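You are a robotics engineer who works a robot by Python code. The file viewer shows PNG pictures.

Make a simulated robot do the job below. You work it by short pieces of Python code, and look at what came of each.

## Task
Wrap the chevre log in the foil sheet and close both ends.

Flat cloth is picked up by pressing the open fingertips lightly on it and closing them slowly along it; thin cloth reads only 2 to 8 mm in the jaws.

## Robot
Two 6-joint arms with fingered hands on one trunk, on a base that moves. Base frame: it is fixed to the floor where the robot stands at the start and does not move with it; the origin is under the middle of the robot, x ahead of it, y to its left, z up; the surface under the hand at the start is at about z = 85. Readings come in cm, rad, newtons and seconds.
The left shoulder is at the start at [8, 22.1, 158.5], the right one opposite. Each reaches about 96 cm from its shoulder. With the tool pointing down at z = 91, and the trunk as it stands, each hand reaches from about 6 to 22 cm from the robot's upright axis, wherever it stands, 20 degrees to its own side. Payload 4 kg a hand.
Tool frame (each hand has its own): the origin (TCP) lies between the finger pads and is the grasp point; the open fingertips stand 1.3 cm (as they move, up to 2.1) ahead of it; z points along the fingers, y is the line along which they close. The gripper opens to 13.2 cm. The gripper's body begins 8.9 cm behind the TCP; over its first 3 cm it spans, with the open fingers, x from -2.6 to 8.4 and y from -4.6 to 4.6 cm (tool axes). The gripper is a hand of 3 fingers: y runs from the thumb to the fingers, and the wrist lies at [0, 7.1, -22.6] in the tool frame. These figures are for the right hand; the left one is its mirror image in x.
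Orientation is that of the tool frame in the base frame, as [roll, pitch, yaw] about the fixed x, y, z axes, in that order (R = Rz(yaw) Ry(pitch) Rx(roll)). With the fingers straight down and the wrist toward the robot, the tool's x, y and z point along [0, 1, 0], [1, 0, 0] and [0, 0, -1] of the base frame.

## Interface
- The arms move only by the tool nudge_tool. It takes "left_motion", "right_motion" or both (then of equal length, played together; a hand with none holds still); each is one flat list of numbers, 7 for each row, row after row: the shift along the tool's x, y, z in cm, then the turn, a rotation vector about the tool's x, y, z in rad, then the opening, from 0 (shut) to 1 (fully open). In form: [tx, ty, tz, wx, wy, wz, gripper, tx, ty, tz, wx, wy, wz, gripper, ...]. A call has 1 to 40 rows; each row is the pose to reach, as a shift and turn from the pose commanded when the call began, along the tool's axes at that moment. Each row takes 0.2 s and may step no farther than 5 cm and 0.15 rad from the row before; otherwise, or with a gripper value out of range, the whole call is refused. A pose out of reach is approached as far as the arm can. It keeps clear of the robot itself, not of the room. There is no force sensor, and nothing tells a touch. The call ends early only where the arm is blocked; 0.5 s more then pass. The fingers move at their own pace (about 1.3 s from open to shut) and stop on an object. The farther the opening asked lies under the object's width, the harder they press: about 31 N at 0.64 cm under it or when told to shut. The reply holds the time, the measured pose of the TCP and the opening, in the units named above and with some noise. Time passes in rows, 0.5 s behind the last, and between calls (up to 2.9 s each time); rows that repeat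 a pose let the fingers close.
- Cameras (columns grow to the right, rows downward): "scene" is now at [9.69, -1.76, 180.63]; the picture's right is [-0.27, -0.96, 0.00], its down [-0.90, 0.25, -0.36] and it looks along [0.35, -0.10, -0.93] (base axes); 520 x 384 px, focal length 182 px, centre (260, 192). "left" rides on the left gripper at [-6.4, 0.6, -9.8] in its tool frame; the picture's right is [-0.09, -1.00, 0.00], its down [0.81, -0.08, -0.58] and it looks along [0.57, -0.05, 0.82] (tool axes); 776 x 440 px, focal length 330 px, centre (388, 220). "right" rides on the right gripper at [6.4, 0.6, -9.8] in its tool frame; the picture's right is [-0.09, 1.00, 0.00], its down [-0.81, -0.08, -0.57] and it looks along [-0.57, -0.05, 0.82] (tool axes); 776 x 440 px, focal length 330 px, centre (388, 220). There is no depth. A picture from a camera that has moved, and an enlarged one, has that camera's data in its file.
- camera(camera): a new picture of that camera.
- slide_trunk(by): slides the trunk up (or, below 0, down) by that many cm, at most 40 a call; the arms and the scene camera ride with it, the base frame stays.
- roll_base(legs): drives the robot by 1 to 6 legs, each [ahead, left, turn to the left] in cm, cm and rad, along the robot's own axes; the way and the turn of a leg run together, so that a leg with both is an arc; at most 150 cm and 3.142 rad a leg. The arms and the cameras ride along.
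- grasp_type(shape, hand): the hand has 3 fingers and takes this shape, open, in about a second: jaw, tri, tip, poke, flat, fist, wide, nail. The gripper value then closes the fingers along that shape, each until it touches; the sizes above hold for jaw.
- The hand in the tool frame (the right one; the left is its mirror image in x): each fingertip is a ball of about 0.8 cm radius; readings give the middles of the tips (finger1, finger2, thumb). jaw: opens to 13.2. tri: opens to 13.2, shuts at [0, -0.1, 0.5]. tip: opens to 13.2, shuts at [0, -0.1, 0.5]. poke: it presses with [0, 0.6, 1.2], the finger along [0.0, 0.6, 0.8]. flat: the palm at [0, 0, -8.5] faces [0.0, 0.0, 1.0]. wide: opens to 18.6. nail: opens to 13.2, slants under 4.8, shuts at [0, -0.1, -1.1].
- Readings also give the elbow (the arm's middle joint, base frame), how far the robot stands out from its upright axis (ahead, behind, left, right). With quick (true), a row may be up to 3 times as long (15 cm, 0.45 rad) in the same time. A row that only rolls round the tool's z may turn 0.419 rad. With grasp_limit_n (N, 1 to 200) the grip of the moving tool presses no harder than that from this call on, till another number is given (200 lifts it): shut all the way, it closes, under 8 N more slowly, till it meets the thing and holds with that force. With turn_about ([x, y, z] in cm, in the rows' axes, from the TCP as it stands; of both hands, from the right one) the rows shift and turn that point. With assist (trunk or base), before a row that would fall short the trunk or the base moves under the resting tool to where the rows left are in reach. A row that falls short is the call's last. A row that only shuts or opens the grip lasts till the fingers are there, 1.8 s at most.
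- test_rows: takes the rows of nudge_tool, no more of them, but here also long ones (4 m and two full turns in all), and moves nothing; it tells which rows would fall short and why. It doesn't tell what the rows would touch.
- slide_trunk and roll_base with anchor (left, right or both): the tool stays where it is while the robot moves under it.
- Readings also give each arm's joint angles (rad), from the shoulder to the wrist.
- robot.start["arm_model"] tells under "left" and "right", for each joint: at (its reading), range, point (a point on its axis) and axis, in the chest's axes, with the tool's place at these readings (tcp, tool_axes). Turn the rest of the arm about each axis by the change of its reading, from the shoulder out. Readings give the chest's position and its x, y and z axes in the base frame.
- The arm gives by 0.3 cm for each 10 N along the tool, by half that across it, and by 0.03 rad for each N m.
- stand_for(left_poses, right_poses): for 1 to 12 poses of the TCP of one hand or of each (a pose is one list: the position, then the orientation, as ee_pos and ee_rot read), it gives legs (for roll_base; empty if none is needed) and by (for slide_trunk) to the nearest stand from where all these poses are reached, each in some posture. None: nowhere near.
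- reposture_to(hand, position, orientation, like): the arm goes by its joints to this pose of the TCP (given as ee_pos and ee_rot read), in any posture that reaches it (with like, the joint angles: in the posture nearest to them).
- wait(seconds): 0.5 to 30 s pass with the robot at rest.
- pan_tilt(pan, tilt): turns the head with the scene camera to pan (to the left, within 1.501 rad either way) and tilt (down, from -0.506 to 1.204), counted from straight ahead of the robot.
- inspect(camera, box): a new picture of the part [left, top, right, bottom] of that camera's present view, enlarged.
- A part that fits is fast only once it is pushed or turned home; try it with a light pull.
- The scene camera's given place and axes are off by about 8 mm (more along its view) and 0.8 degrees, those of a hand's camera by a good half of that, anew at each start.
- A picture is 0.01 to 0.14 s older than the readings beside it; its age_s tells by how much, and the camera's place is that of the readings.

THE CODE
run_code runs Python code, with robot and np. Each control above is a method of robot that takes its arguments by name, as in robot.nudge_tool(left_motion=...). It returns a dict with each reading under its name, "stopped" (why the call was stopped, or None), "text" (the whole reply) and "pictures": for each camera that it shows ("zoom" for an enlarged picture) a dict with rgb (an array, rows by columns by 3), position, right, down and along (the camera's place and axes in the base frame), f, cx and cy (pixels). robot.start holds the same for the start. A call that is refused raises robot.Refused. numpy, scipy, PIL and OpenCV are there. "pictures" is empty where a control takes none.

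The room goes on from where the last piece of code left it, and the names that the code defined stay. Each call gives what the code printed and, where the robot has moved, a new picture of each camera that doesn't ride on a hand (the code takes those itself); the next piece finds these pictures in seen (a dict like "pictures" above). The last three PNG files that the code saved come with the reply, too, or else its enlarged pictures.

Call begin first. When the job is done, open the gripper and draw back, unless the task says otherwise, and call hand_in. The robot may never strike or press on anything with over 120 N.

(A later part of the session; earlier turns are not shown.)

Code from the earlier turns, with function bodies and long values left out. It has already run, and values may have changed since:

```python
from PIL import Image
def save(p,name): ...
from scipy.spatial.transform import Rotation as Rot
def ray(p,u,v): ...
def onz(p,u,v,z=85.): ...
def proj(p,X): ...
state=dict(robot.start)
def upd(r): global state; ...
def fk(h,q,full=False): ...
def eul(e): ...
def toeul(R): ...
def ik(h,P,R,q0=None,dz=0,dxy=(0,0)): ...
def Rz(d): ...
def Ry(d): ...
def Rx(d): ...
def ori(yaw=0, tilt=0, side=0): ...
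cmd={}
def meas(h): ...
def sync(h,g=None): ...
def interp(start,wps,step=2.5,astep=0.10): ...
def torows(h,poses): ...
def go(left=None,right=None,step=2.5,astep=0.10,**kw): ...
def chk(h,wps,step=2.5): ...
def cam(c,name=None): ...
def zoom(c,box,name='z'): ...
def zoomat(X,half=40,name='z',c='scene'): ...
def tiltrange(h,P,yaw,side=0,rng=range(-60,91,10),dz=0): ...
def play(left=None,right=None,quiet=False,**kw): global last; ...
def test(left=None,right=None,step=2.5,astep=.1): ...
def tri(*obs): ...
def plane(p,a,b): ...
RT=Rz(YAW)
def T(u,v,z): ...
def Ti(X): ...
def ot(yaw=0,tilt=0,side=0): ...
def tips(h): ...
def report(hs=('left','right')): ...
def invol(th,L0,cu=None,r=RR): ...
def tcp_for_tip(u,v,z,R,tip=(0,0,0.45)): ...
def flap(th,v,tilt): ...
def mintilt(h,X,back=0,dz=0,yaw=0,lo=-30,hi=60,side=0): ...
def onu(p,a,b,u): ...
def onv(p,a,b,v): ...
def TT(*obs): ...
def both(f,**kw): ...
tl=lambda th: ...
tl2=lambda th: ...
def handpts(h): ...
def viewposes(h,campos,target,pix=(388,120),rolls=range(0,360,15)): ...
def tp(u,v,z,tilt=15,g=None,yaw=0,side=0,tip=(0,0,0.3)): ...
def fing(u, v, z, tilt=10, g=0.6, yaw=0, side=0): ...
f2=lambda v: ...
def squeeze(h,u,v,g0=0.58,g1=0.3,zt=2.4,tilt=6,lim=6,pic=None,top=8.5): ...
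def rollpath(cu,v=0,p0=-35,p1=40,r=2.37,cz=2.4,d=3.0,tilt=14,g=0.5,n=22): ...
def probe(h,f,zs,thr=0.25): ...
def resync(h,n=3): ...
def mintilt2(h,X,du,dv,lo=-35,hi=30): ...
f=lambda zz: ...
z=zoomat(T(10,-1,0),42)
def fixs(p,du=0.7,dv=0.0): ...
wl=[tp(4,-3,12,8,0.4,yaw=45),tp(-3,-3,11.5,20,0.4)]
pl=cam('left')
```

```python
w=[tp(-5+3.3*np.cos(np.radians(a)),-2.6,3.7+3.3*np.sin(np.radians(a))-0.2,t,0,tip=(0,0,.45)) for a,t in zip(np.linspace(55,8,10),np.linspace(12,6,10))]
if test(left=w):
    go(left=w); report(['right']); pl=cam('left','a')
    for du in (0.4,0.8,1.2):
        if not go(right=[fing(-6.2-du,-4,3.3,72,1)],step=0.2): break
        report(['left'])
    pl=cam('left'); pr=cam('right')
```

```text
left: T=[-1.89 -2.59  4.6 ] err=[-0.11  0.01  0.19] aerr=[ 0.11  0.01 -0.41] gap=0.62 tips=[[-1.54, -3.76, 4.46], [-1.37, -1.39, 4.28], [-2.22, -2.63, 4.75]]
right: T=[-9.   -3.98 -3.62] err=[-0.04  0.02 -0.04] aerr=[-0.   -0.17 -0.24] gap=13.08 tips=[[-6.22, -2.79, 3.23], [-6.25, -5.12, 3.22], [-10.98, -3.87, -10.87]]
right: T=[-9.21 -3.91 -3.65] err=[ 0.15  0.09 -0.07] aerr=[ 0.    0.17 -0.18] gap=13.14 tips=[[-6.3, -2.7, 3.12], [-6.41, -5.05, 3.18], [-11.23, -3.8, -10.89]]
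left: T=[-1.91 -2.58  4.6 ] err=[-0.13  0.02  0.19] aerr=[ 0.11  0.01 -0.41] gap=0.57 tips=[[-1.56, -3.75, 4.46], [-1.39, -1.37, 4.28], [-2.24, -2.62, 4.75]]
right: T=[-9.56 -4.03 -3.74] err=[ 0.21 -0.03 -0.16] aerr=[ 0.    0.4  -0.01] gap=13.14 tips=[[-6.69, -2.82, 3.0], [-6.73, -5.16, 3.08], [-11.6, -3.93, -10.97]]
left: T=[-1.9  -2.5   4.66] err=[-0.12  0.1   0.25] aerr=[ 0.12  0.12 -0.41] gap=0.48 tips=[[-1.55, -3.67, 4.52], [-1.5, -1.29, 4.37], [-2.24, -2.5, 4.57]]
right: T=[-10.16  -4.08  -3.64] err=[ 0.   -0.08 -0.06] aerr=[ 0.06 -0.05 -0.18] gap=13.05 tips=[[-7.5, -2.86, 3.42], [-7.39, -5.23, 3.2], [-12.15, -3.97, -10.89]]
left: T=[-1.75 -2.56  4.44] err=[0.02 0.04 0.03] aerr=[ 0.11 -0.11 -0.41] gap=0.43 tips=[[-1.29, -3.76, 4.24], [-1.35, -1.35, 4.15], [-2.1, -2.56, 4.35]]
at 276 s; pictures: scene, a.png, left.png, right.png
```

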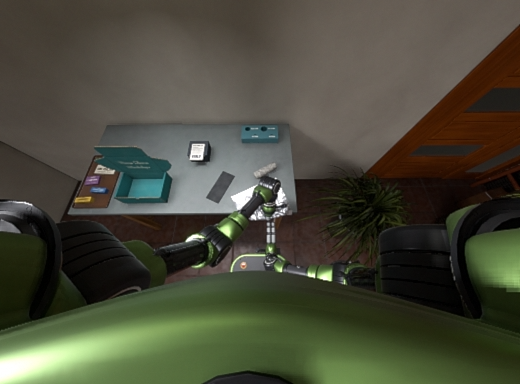

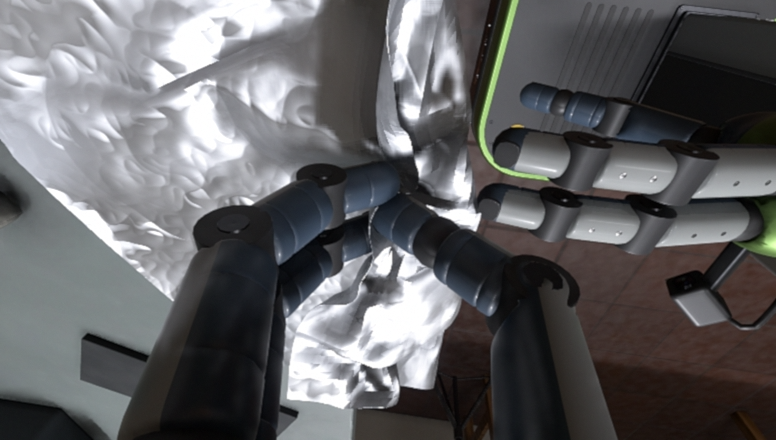

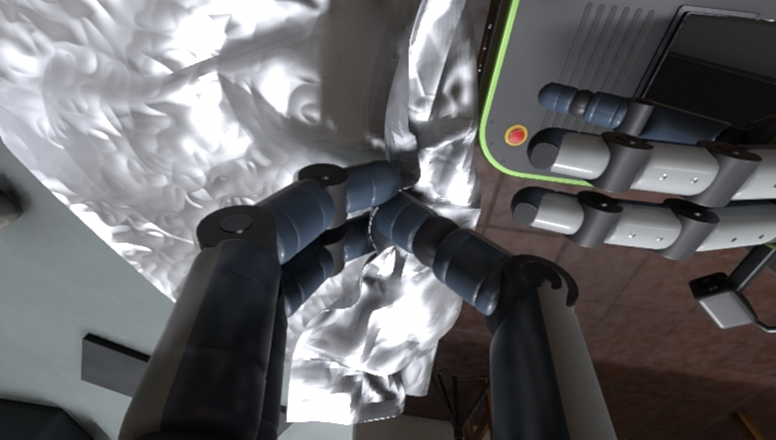

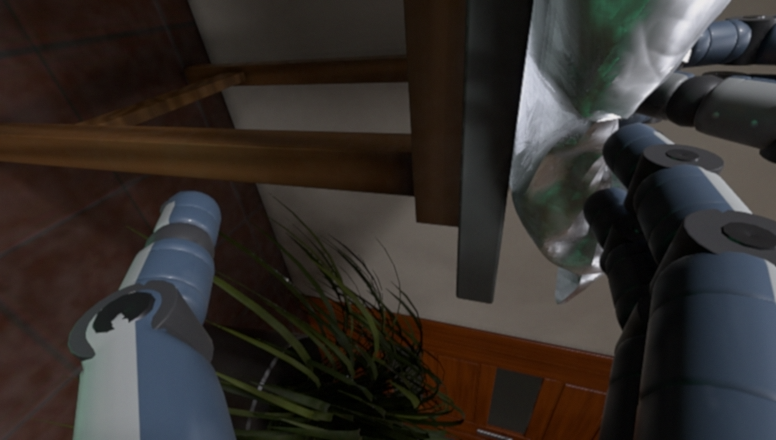

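```python
w=[fing(-10,-8,5,65,0.6),tp(-12,-20,8,50,0.6)]
if test(right=w): go(right=w)
z=zoomat(T(10,-1,0),46); a=zoom('left',[380,120,560,300],'a')
```

```text
right: T=[-12.19 -19.92   8.05] err=[ 0.04  0.08 -0.14] aerr=[ 0.23 -0.28  0.05] gap=7.92 tips=[[-8.82, -18.72, 11.39], [-8.85, -21.22, 11.31], [-15.07, -19.94, 4.03]]
at 279 s; pictures: scene, z.png, a.png
```

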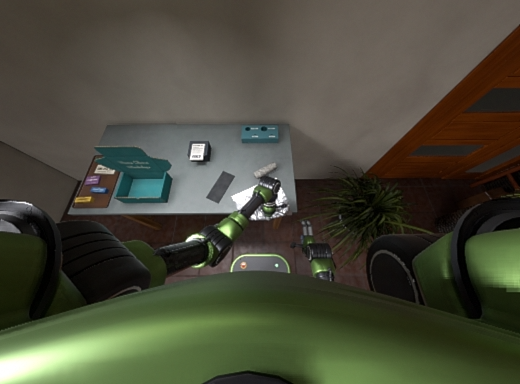

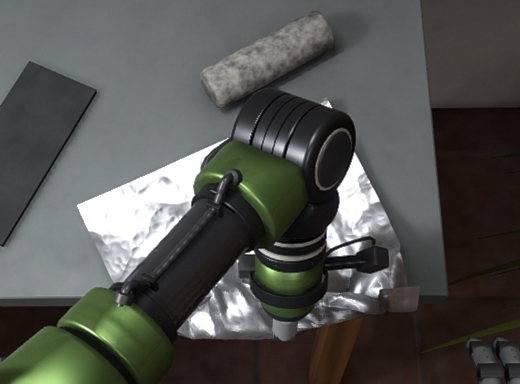

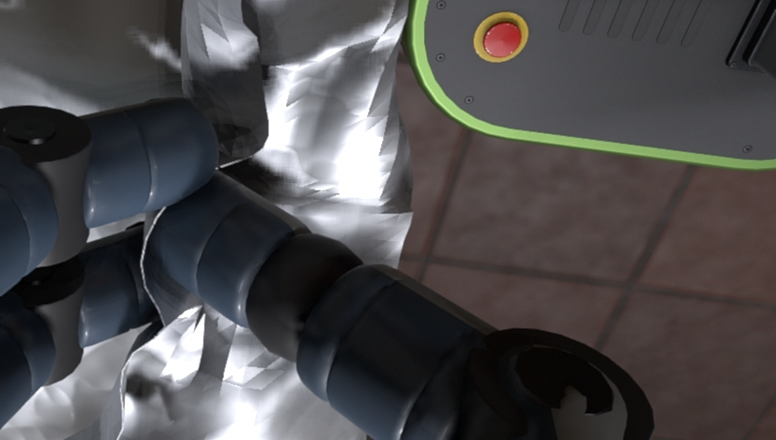

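```python
w=[tp(-3,-1.5,5.5,18,0,yaw=-12,tip=(0,0,.45)),tp(-3.5,0.5,6,22,0,yaw=-24,tip=(0,0,.45))]
if test(left=w):
    go(left=w,step=0.4,astep=0.04); z=zoomat(T(10,-1,0),46); pl=cam('left')
```

```text
left: T=[-3.61  0.5   6.48] err=[ 0.05 -0.06  0.06] aerr=[-0.19 -0.01 -0.13] gap=0.4 tips=[[-3.68, -0.76, 6.42], [-2.69, 1.42, 6.31], [-3.89, 0.63, 6.3]]
at 282 s; pictures: scene, z.png, left.png
```

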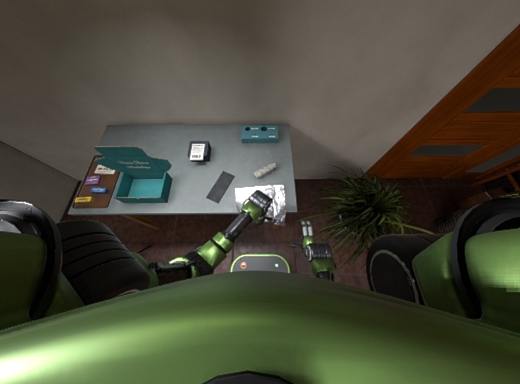

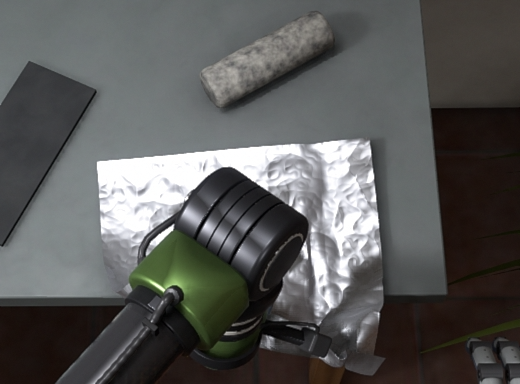

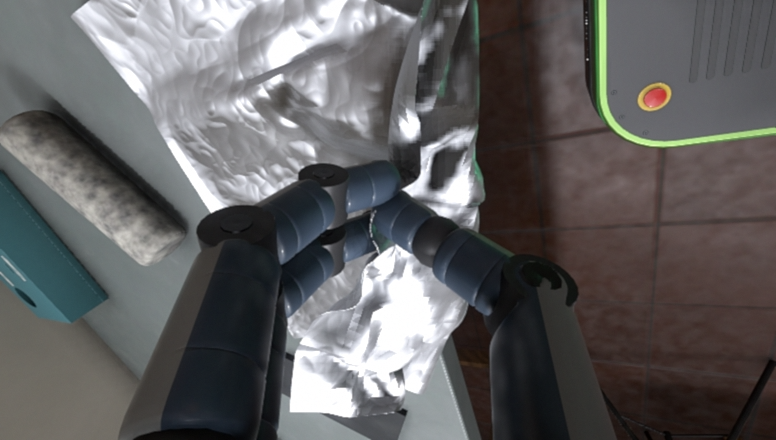

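```python
go(left=[tp(-1.5,0,5.2,18,0,yaw=-27,tip=(0,0,.45))],step=0.4,astep=0.04,quiet=True)
go(left=[(None,None,0.22,4),(None,None,0.22,2)],quiet=True)
go(left=[tp(-1.5,0,9,20,0.25,yaw=-27,tip=(0,0,.45))],step=0.8)
pl=cam('left')
```

```text
left: T=[-1.51  0.21  9.61] err=[0.13 0.14 0.19] aerr=[ 0.14 -0.11 -0.34] gap=3.22 tips=[[0.15, -2.0, 10.0], [1.14, 0.18, 9.87], [-3.5, 1.27, 8.23]]
at 288 s; pictures: scene, left.png
```

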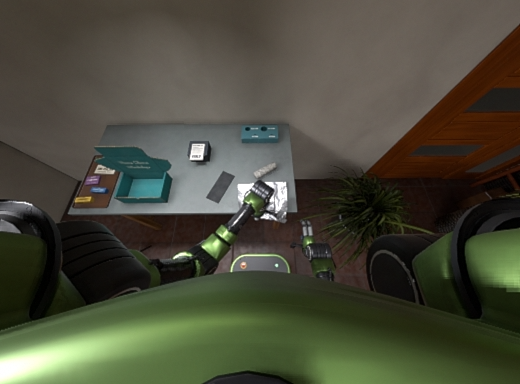

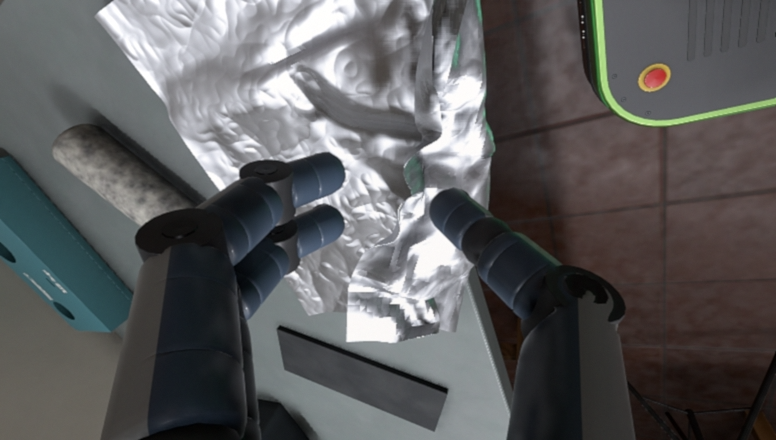

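```python
go(left=[tp(-2,0,11,25,0.5,yaw=-20,tip=(0,0,.45))],step=0.8)
pl=cam('left'); z=zoomat(T(10,-1,0),46)
```

```text
left: T=[-2.25  0.09 11.56] err=[-0.07  0.03  0.15] aerr=[-0.13 -0.03 -0.41] gap=6.54 tips=[[0.88, -2.37, 12.84], [1.78, -0.14, 12.84], [-5.63, 1.34, 9.43]]
at 289 s; pictures: scene, left.png, z.png
```

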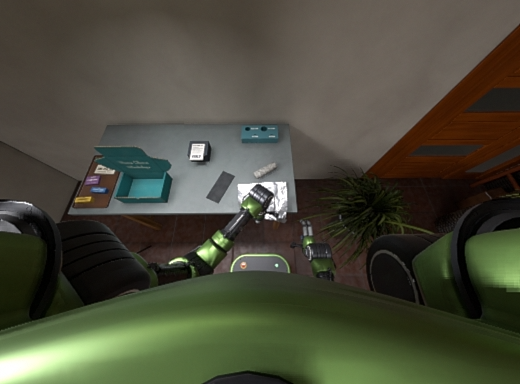

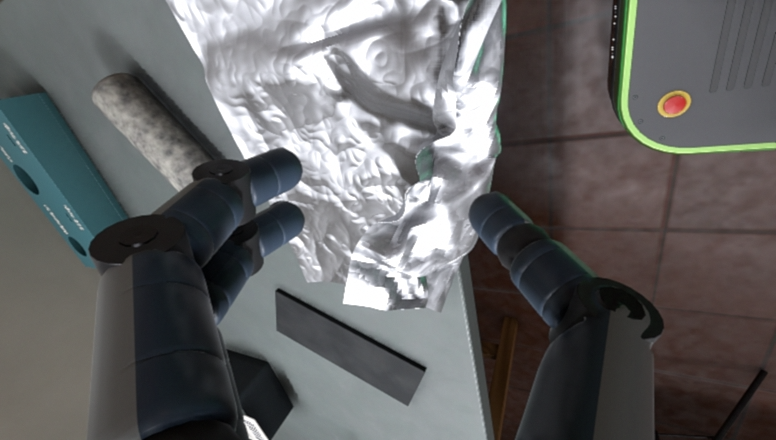

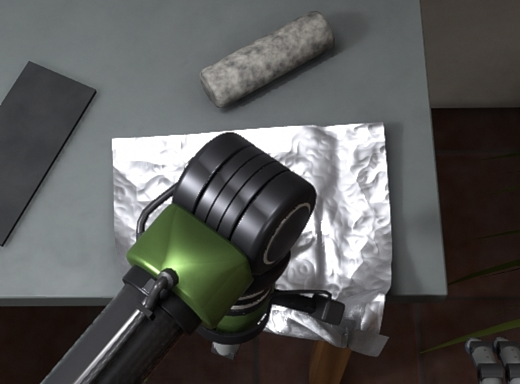

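```python
pla=pl
go(left=[tp(-2,10,13,32,0.8),tp(-4,24,12,38,0.8)],quiet=True)
z=zoomat(T(8,-1,0),38)
w=[tp(-6,-12,13,45,0.9),tp(-4,-2,13,40,0.9)]
if test(right=w): go(right=w); pr=cam('right')
```

```text
right: T=[-4.03 -1.96 13.06] err=[ 0.16  0.04 -0.17] aerr=[-0.06 -0.03  0.16] gap=12.04 tips=[[1.45, -0.68, 17.1], [1.48, -3.05, 16.9], [-8.99, -1.98, 8.27]]
at 296 s; pictures: scene, z.png, right.png
```

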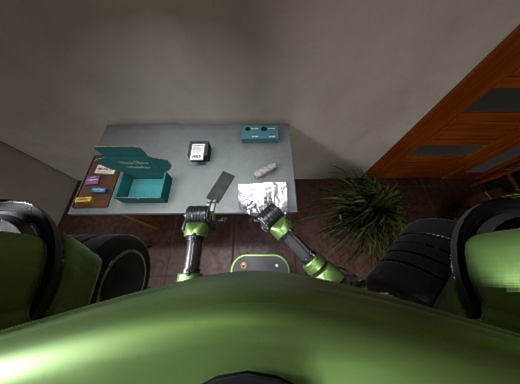

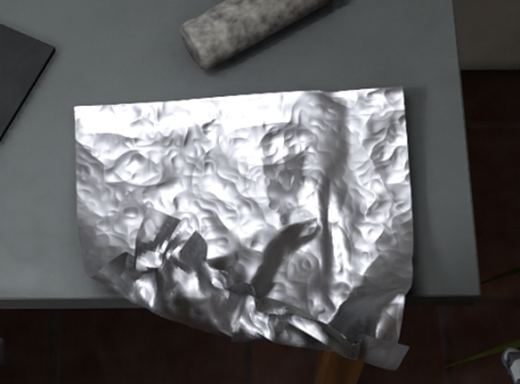

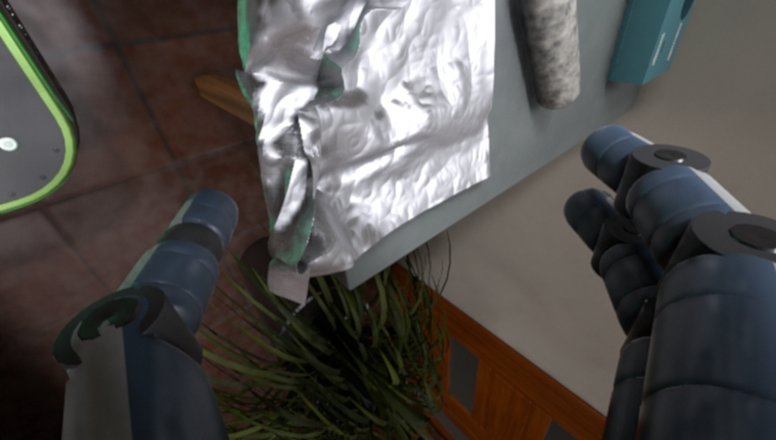

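```python
zf=fixs(z)
print('NL corner',TT((pla,343,303),(zf,148,209)))
print('NL edge pt',TT((pla,352,262),(zf,181,219)))
print('NL side pt',TT((pla,425,308),(zf,128,253)),TT((pla,440,312),(zf,92,277)))
print('NR a',TT((pr,306,304),(zf,409,347)),'NR b',TT((pr,268,290),(zf,397,371)),'c',TT((pr,270,262),(zf,362,362)),'d',TT((pr,309,272),(zf,368,338)))
print('far',TT((pr,490,178),(zf,403,87)),TT((pla,305,280),(zf,75,107)))
a=zoom('right',[200,130,420,330],'a')
go(right=[tp(-8,-14,11,45,0.5)],quiet=True); 
go(left=[tp(-2,12,14,33,0.8),tp(0,3,14,33,0.8)],quiet=True) if test(left=[tp(-2,12,14,33,0.8),tp(0,3,14,33,0.8)]) else None
pl=cam('left'); prb=cam('right')
```

```text
NL corner (array([3.94, 7.76, 9.16]), [0.01, 0.01])
NL edge pt (array([3.38, 5.41, 8.07]), [0.18, 0.18])
NL side pt (array([0.49, 9.45, 7.02]), [0.69, 0.69]) (array([ 0.16, 12.29,  4.32]), [0.05, 0.05])
NR a (array([ -5.94, -11.65,   5.91]), [0.11, 0.11]) NR b (array([ -7.31, -10.92,   3.81]), [0.2, 0.2]) c (array([-6.79, -8.22,  4.74]), [0.14, 0.14]) d (array([-5.47, -8.54,  6.82]), [0.07, 0.07])
far (array([ 17.29, -13.02,   3.05]), [0.06, 0.06]) (array([17.09, 14.75,  0.18]), [0.16, 0.16])
at 301 s; pictures: scene, a.png, left.png, right.png
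```

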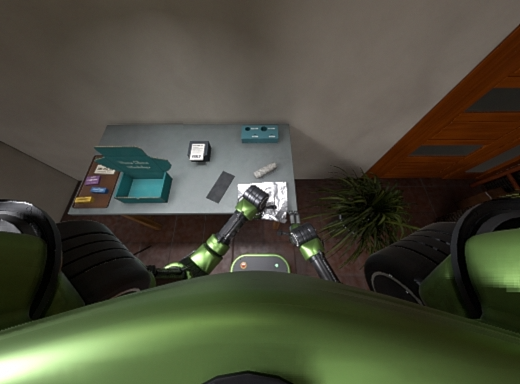

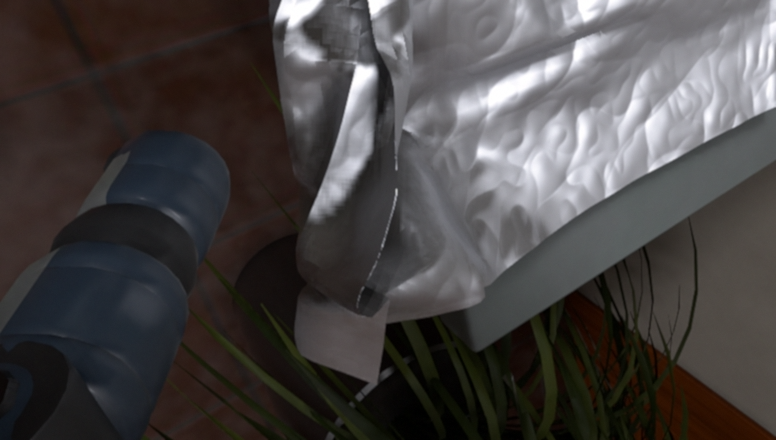

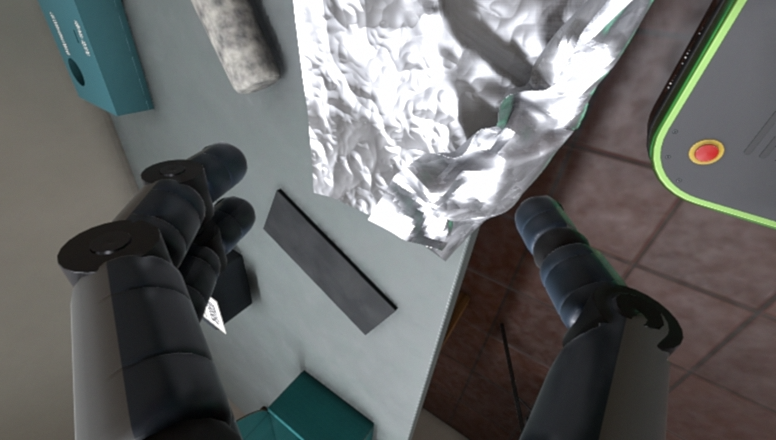

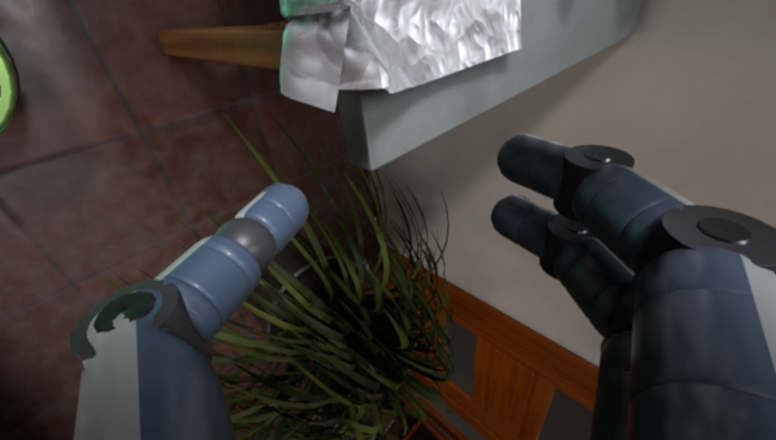

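```python
print('NR a',TT((pr,306,304),(prb,335,110),(zf,409,347)),'NR b',TT((pr,268,290),(prb,281,93),(zf,397,371)))
print('NR d',TT((pr,309,272),(prb,350,8)),'c',TT((pr,270,262),(prb,283,25)))
print('NL',TT((pla,343,303),(zf,148,209),(pl,368,219)),TT((pla,352,262),(zf,181,219),(pl,384,195)))
print('far right',TT((pr,490,178),(prb,521,50)),'side',TT((pr,352,266),(prb,388,92)))
wl=[tp(3,8,13,25,0.4,yaw=20,tip=(0,0,.45))]
wr=[tp(-6,-11,10.5,25,0.35,tip=(0,0,.45))]
if test(wl,wr):
    go(left=wl,right=wr); plc=cam('left'); prc=cam('right'); zc=zoomat(T(3,-1,0),38)
```

```text
NR a (array([ -5.95, -11.85,   5.59]), [0.08, 0.21, 0.25]) NR b (array([ -7.34, -11.04,   3.54]), [0.13, 0.18, 0.3])
NR d (array([-5.73, -8.1 ,  7.22]), [0.06, 0.06]) c (array([-6.93, -8.45,  4.29]), [0.09, 0.09])
NL (array([3.9 , 7.77, 9.35]), [0.15, 0.05, 0.18]) (array([3.06, 5.47, 8.91]), [0.58, 0.24, 0.64])
far right (array([ 18.05, -13.57,   2.42]), [0.08, 0.08]) side (array([ -1.52, -12.39,   4.32]), [0.02, 0.02])
left: T=[ 2.76  7.9  13.44] err=[-0.06 -0.03  0.03] aerr=[-0.21 -0.27 -0.3 ] gap=4.99 tips=[[6.22, 7.86, 14.44], [5.38, 10.13, 14.36], [0.2, 6.92, 11.72]]
right: T=[ -6.23 -11.09  10.89] err=[-0.04 -0.09 -0.02] aerr=[ 0.06 -0.01  0.11] gap=4.51 tips=[[-3.2, -9.96, 11.78], [-3.25, -12.32, 11.73], [-8.99, -11.13, 9.1]]
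at 303 s; pictures: scene, left.png, right.png, z.png
```

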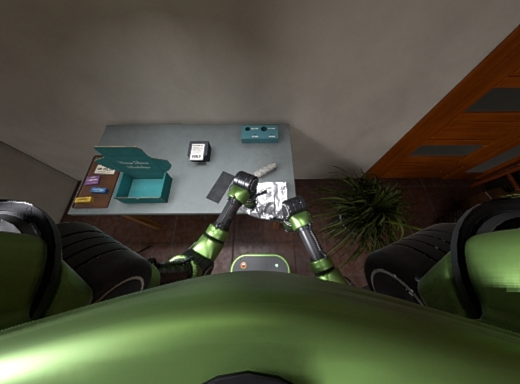

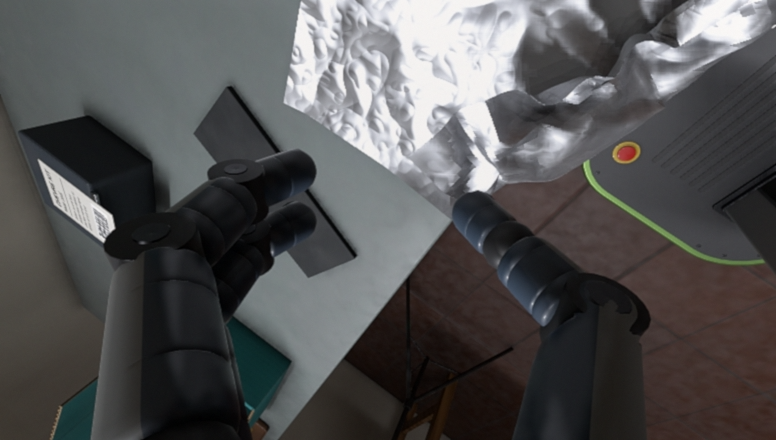

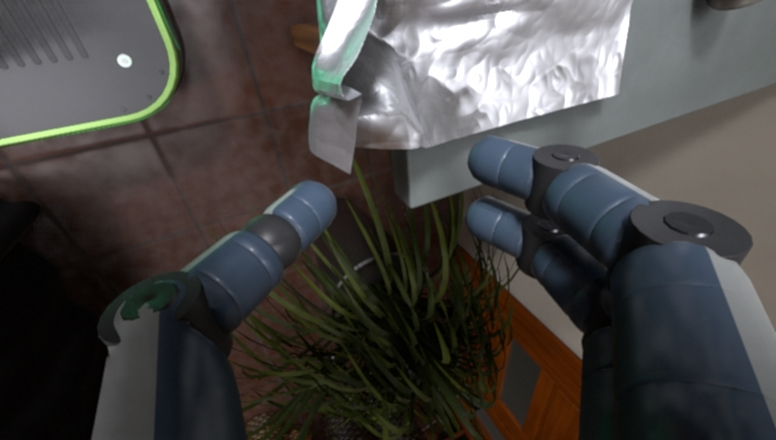

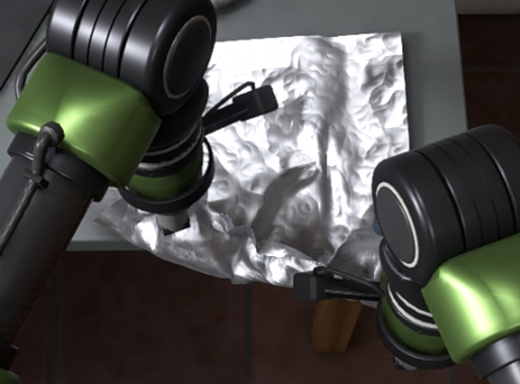

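```python
tt=(0,0,.45)
wl=[tp(2.7,7.2,10.5,20,0.36,yaw=15,tip=tt),tp(2.5,7.2,7.7,16,0.36,yaw=15,tip=tt)]
wr=[tp(-6.4,-9.8,8.5,22,0.33,tip=tt),tp(-6.6,-9.8,4.8,20,0.33,tip=tt)]
if test(wl,wr):
    go(left=wl,right=wr,step=0.8); a=cam('left','a'); b=cam('right','b')
    Image.fromarray(np.hstack([a['rgb'],b['rgb']]).astype(np.uint8)).save('m.png')
    go(left=[(None,None,0,6),(None,None,0,4)],right=[(None,None,0,6),(None,None,0,4)],grasp_limit_n=20)
    a=cam('left','a'); b=cam('right','b')
```

```text
left: T=[2.38 7.12 8.25] err=[-0.   -0.05  0.12] aerr=[ 0.01 -0.02 -0.23] gap=4.79 tips=[[5.76, 6.83, 8.67], [5.19, 9.07, 8.73], [-0.6, 6.32, 7.0]]
right: T=[-6.78 -9.75  5.08] err=[-0.03  0.05 -0.14] aerr=[-0.06 -0.14 -0.01] gap=4.34 tips=[[-3.79, -8.54, 5.67], [-3.76, -10.94, 5.72], [-9.52, -9.72, 3.66]]
left: T=[2.36 7.09 8.3 ] err=[-0.02 -0.08  0.17] aerr=[ 0.01 -0.02 -0.23] gap=0.43 tips=[[3.07, 6.05, 8.21], [2.55, 8.38, 8.21], [2.19, 7.09, 8.32]]
right: T=[-6.79 -9.74  5.09] err=[-0.04  0.06 -0.13] aerr=[-0.06 -0.14 -0.01] gap=0.54 tips=[[-6.2, -8.56, 5.05], [-6.25, -10.97, 5.03], [-7.11, -9.78, 5.06]]
at 310 s; pictures: scene, m.png, a.png, b.png
```

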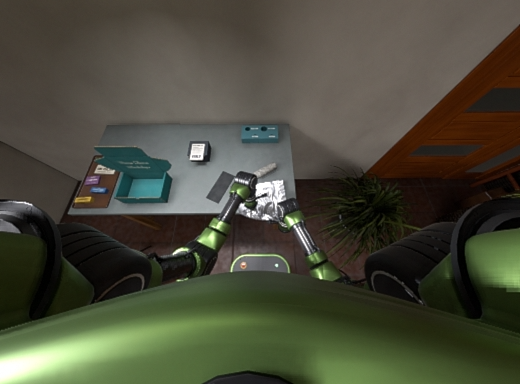

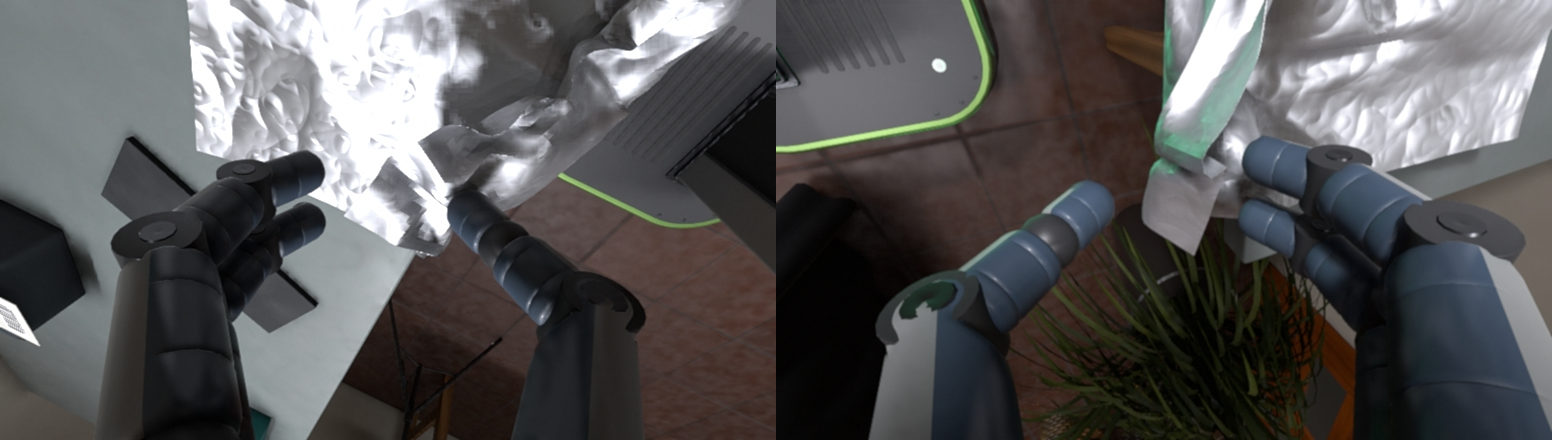

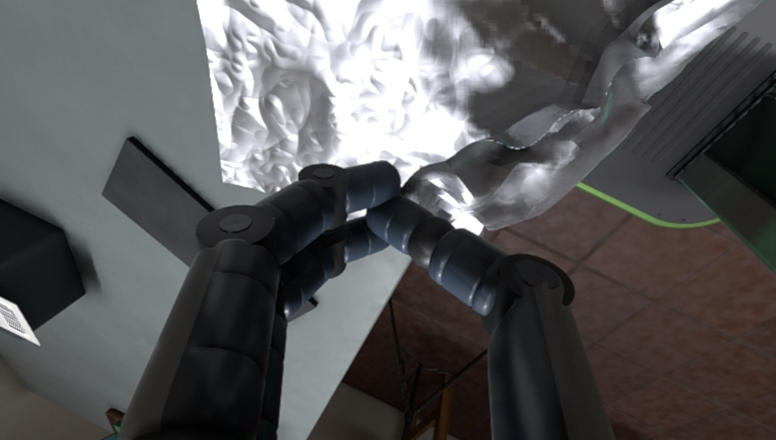

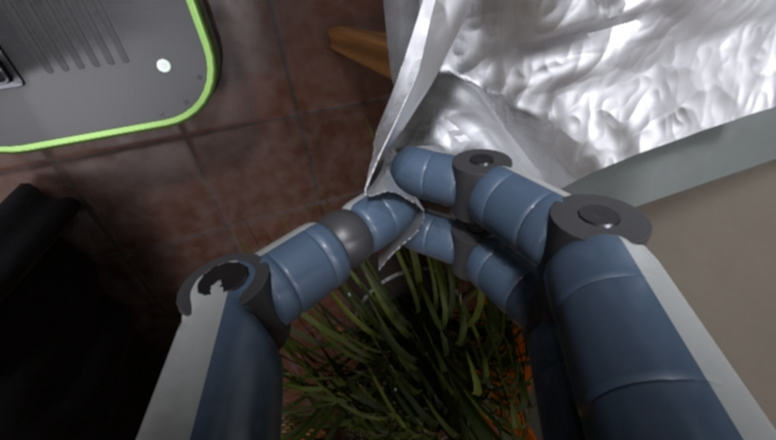

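```python
wl=[tp(-2,9.5,9,25,0,yaw=8,tip=tt),tp(-6,11.3,8,35,0,yaw=0,tip=tt)]
wr=[tp(-6.3,-10.5,7,27,0,tip=tt),tp(-6,-11.2,8,35,0,tip=tt)]
if test(wl,wr):
    play(interp(cmd['left'],[w+(8,) for w in wl]),interp(cmd['right'],[w+(8,) for w in wr]))
    a=cam('left','a'); b=cam('right','b'); z=zoomat(T(5,-1,0),42)
```

```text
left: T=[-6.26 11.45  8.53] err=[-0.    0.15  0.16] aerr=[-0.11 -0.04  0.05] gap=0.01 tips=[[-5.78, 10.23, 8.35], [-5.72, 12.62, 8.21], [-6.21, 11.42, 8.18]]
right: T=[ -6.27 -11.29   8.35] err=[-0.01 -0.09 -0.02] aerr=[0.06 0.13 0.11] gap=0.54 tips=[[-5.69, -10.11, 8.46], [-5.73, -12.52, 8.43], [-6.57, -11.33, 8.24]]
at 315 s; pictures: scene, a.png, b.png, z.png
```

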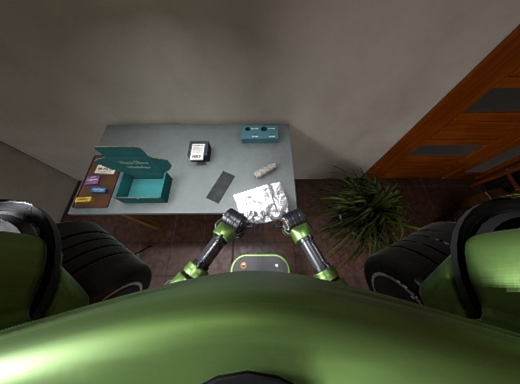

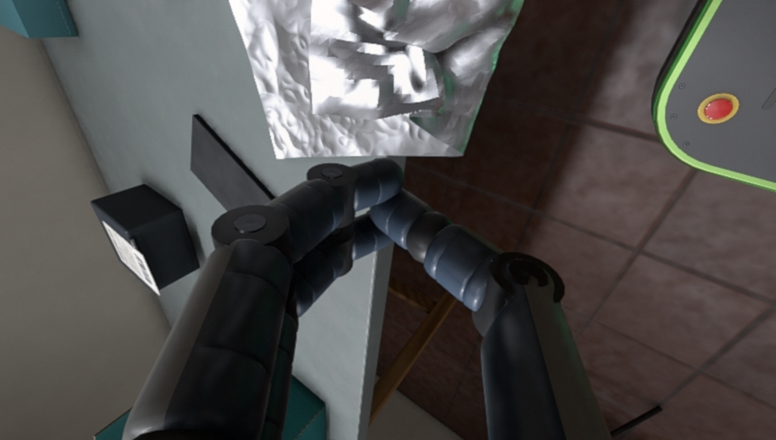

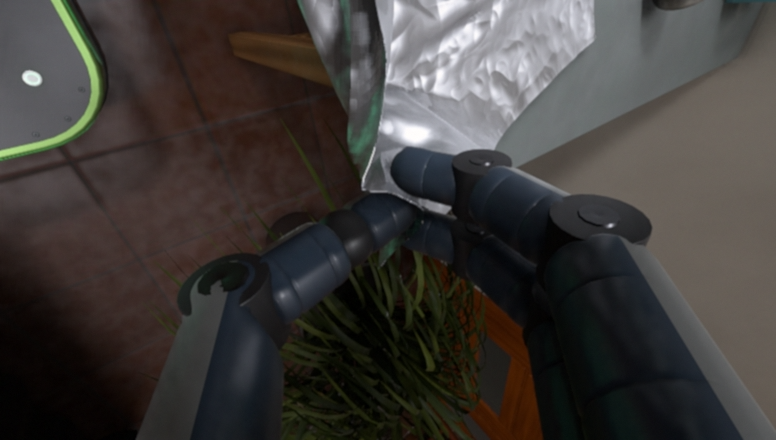

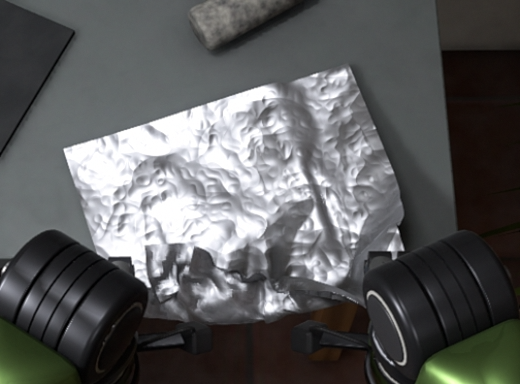

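```python
zf=fixs(z)
print('corner',TT((a,312,114),(zf,145,245)),'edge',TT((a,311,37),(zf,184,243)),'side',TT((a,440,108),(zf,158,302)),TT((a,380,116),(zf,150,278)))
go(left=[tp(-6,14,10,35,0.5,tip=tt)],quiet=True); go(left=[(None,None,None,3)],quiet=True); a2=cam('left')
for yaw,tilt in [(-90,60),(-90,70),(-70,70),(-60,70),(-90,45)]:
    q,e=ik('left',*tp(-1,7,8,tilt,yaw=yaw)[:2]); print(yaw,tilt,round(e,2),q)
```

```text
corner (array([-1.67,  9.11,  7.73]), [0.32, 0.32]) edge (array([-1.28,  6.22,  7.21]), [0.58, 0.58]) side (array([-6.29,  7.97,  6.46]), [0.41, 0.41]) (array([-4.3 ,  8.66,  6.94]), [0.35, 0.35])
-90 60 0.0 [-0.02 -0.11  0.    1.49  0.36 -1.38 -1.61]
-90 70 0.0 [ 0.06 -0.08  0.    1.36  0.54 -1.35 -1.77]
-70 70 0.0 [ 0.03 -0.25  0.    1.52  0.55 -1.15 -1.45]
-60 70 0.0 [-0.03 -0.33  0.    1.58  0.52 -1.02 -1.24]
-90 45 0.0 [-0.18 -0.12  0.    1.61  0.09 -1.47 -1.4 ]
at 318 s; pictures: scene, left.png
```

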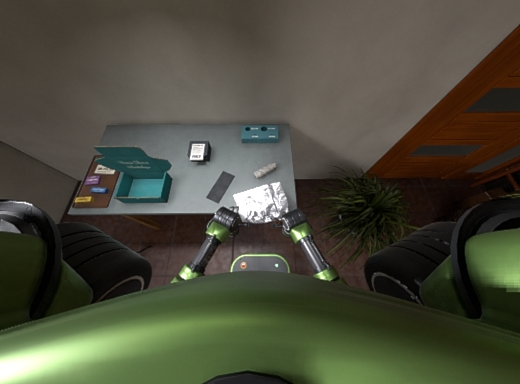

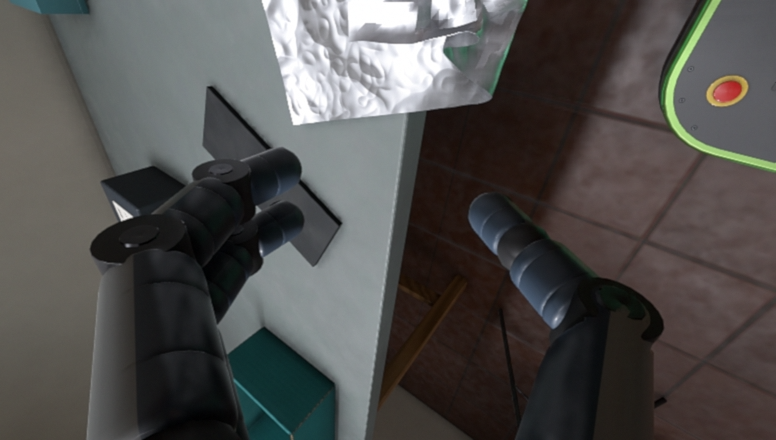

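```python
print('corner',TT((a,312,114),(a2,349,41),(zf,145,245)),TT((a,440,108),(a2,481,22)))
wl=[tp(-5,16,11,45,0.4,yaw=-45,tip=tt),tp(-2.7,13,8,70,0.3,yaw=-90,tip=tt)]
chk('left',wl)
if test(wl):
    go(left=wl); a3=cam('left'); z=zoomat(T(5,-1,0),42)
```

```text
corner (array([-1.62,  9.24,  7.58]), [0.23, 0.2, 0.43]) (array([-6.6 ,  8.2 ,  6.44]), [0.03, 0.03])
left worst 0.0 margin 0.42 q [ 0.26 -0.1   0.    1.38  0.51 -1.45 -1.93]
left: T=[-2.7  13.56  8.29] err=[-0.    0.14  0.14] aerr=[-0.28 -0.    0.1 ] gap=4.03 tips=[[-3.9, 12.13, 10.71], [-1.5, 12.15, 10.79], [-2.67, 14.15, 5.43]]
at 323 s; pictures: scene, left.png, z.png
```

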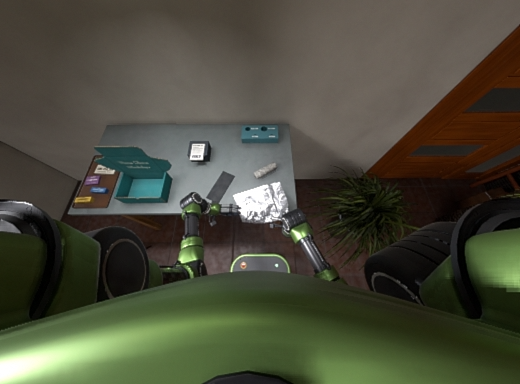

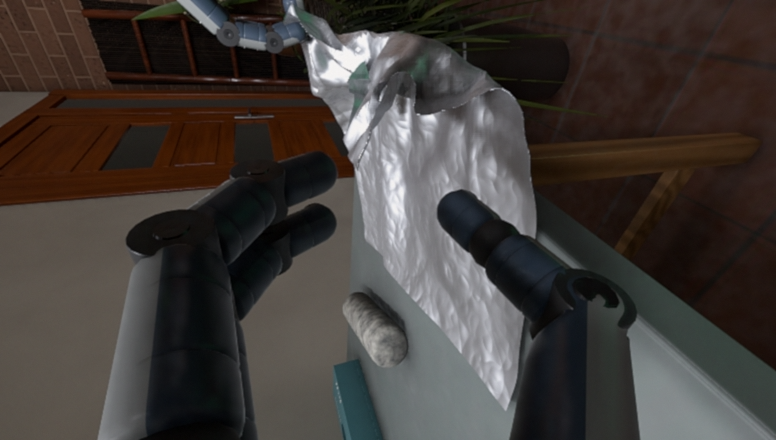

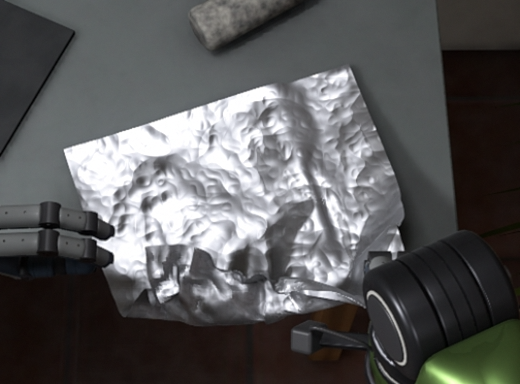

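```python
print(TT((a,312,114),(a2,349,41),(a3,356,165)))
go(left=[tp(-3.1,10,7.3,78,0.3,yaw=-90,tip=tt),tp(-3.1,7.0,7.2,78,0.3,yaw=-90,tip=tt)],step=0.8); b=cam('left','a')
go(left=[(None,None,0,6),(None,None,0,4)],grasp_limit_n=20); b=cam('left','b')
```

```text
(array([-2.35,  9.22,  8.29]), [0.1, 0.09, 0.04])
left: T=[-3.2   7.51  7.37] err=[-0.1   0.07  0.08] aerr=[-0.07  0.17 -0.19] gap=4.03 tips=[[-4.4, 6.43, 9.96], [-2.0, 6.44, 10.03], [-3.18, 7.71, 4.46]]
left: T=[-3.21  7.51  7.36] err=[-0.11  0.07  0.07] aerr=[-0.01  0.17 -0.19] gap=0.02 tips=[[-4.39, 7.01, 7.7], [-1.99, 6.87, 7.64], [-3.22, 7.13, 6.8]]
at 328 s; pictures: scene, a.png, b.png
```

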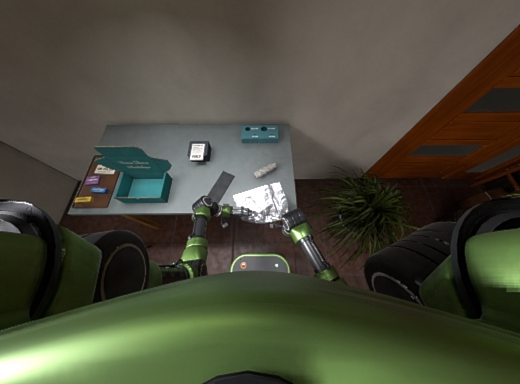

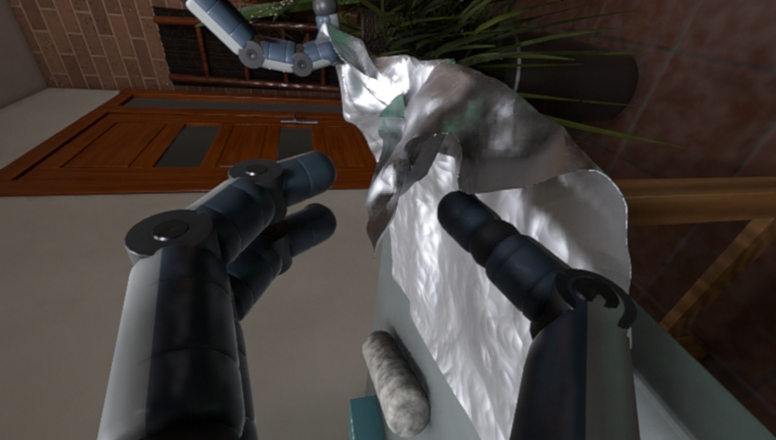

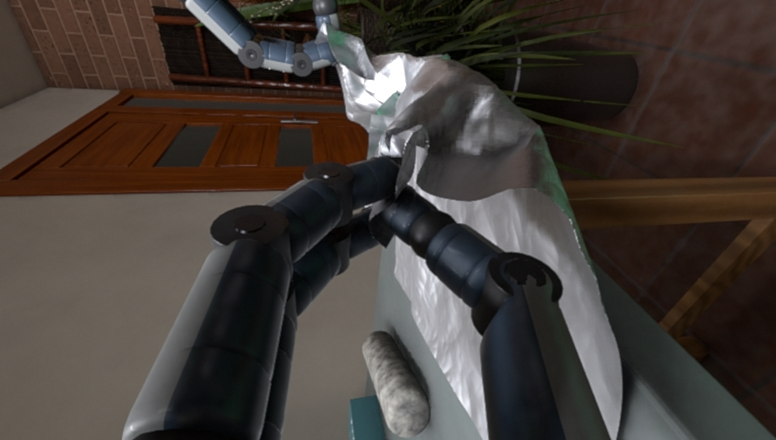

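```python
def pose_tip(u,v,z,R,g=None,tip=tt): return (T(u,v,z)-R@np.array(tip),R,g)
def rotv(d): return Rot.from_rotvec(RT[:,1]*np.radians(d)).as_matrix()
RL=ot(-90,78)
wl=[pose_tip(-4.2,9,9,rotv(-30)@RL,0)+(10,),pose_tip(-5.5,11.2,10,rotv(-65)@RL,0)+(10,)]
wr=[tp(-5.8,-11.2,9,35,0,tip=tt)+(10,),tp(-5.5,-11.3,10,35,0,tip=tt)+(10,)]
chk('left',wl)
if test(wl,wr):
    go(left=wl,right=wr); a=cam('left','a'); b=cam('right','b'); z=zoomat(T(5,-1,0),42)
```

```text
left worst 5.18 margin 0.0 q [ 0.35 -0.36  0.    1.51  1.27 -0.95 -3.  ]
left hand would fall short: row 18, 19, 20 (row 18: joint 6 at its end (1 is at the shoulder); short by 0.4 cm and 0.087 rad; another posture of the arm reaches the last pose; with assist the robot looks for a place from which the rows are in reach)
left fingertips at the last pose, as now bent (base frame): [[21.8, -2.8, 94.2], [22.9, -2.9, 96.3], [23.0, -2.6, 94.9]]
at 331 s; pictures: scene
```

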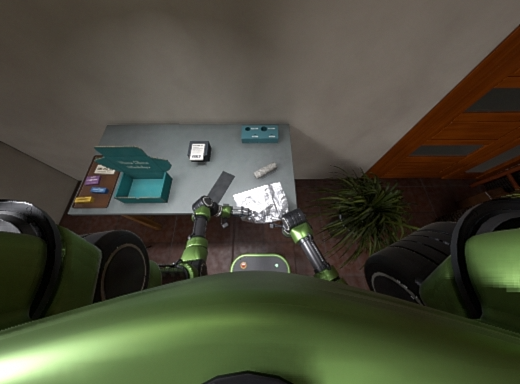

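```python
wl=[pose_tip(-4.2,9,9,rotv(-22)@RL,0)+(10,),pose_tip(-5.3,11.0,10,rotv(-45)@RL,0)+(10,)]
chk('left',wl)
if test(wl,wr):
    go(left=wl,right=wr); a=cam('left','a'); b=cam('right','b'); z=zoomat(T(5,-1,0),42)
```

```text
left worst 0.0 margin 0.19 q [ 0.38 -0.31  0.    1.42  1.12 -1.04 -2.81]
left: T=[-5.51 11.47 10.19] err=[-0.14  0.03  0.12] aerr=[ 0.07  0.19 -0.01] gap=0.02 tips=[[-6.46, 10.92, 9.47], [-4.84, 10.82, 11.25], [-5.17, 11.18, 9.9]]
right: T=[ -5.79 -11.28  10.35] err=[-0.03  0.02 -0.02] aerr=[0.06 0.13 0.11] gap=0.54 tips=[[-5.21, -10.1, 10.46], [-5.25, -12.51, 10.43], [-6.09, -11.32, 10.24]]
at 340 s; pictures: scene, a.png, b.png, z.png
```

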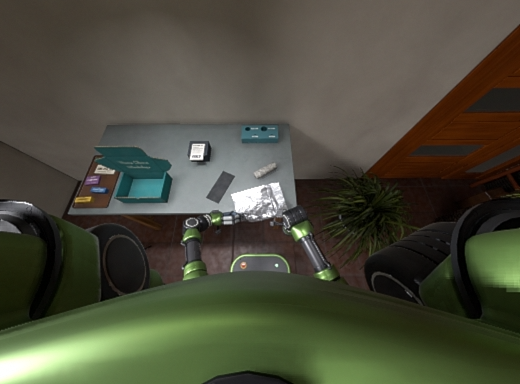

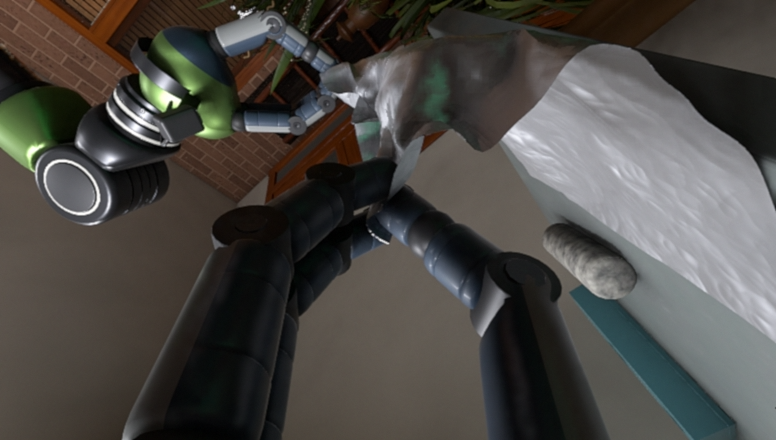

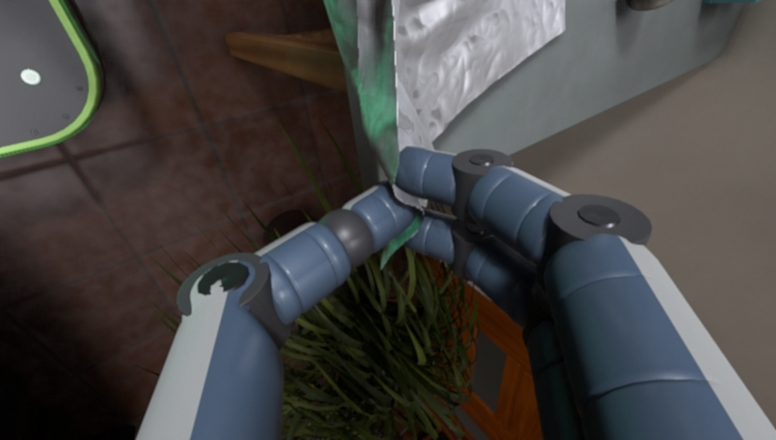

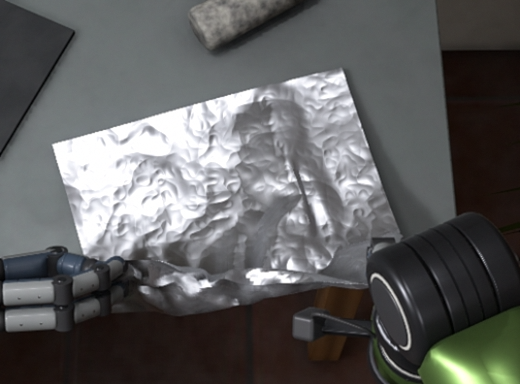

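```python
RL2=rotv(-45)@RL
for i,d in enumerate([0.3,0.6,0.85,1.1,1.35]):
    go(left=[pose_tip(-5.3,11.0+d,10,RL2,0)+(2,)],right=[tp(-5.5,-11.3-d,10,35,0,tip=tt)+(2,)],quiet=True)
    el=RT.T@(meas('left')[0]-cmd['left'][0]); er=RT.T@(meas('right')[0]-cmd['right'][0])
    print(d,el,er,state['left_fingertips'],state['right_fingertips'],state['left_finger_gap'],state['right_finger_gap'])
    if er[1]-el[1]>0.3: break
a=cam('left','a'); b=cam('right','b'); z=zoomat(T(5,-1,0),42)
```

```text
0.3 [ 0.13 -0.08  0.01] [-0.11  0.01 -0.02] [[-1.18, 0.27, 0.5], [1.22, 0.41, 0.57], [0.04, -0.38, 0.37]] [[1.18, 0.54, 0.24], [-1.23, 0.49, 0.24], [-0.04, -0.31, -0.08]] 0.02 0.54
0.6 [-0.08 -0.11  0.14] [-0.1   0.07 -0.2 ] [[-1.18, 0.27, 0.5], [1.22, 0.41, 0.57], [0.04, -0.38, 0.37]] [[1.18, 0.54, 0.24], [-1.23, 0.49, 0.24], [-0.04, -0.31, -0.08]] 0.02 0.54
0.85 [-0.05 -0.13  0.24] [-0.1   0.03 -0.19] [[-1.18, 0.27, 0.5], [1.22, 0.41, 0.57], [0.04, -0.38, 0.37]] [[1.18, 0.54, 0.24], [-1.23, 0.49, 0.24], [-0.04, -0.31, -0.08]] 0.02 0.54
1.1 [0.01 0.08 0.18] [-0.07  0.14 -0.03] [[-1.18, 0.27, 0.5], [1.22, 0.41, 0.57], [0.04, -0.38, 0.37]] [[1.18, 0.54, 0.24], [-1.23, 0.49, 0.24], [-0.04, -0.31, -0.08]] 0.02 0.54
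1.35 [ 0.01 -0.11  0.04] [ 0.03  0.21 -0.11] [[-1.18, 0.27, 0.5], [1.22, 0.41, 0.57], [0.04, -0.38, 0.37]] [[1.18, 0.54, 0.24], [-1.23, 0.49, 0.24], [-0.04, -0.31, -0.08]] 0.02 0.54
at 347 s; pictures: scene, a.png, b.png, z.png
```

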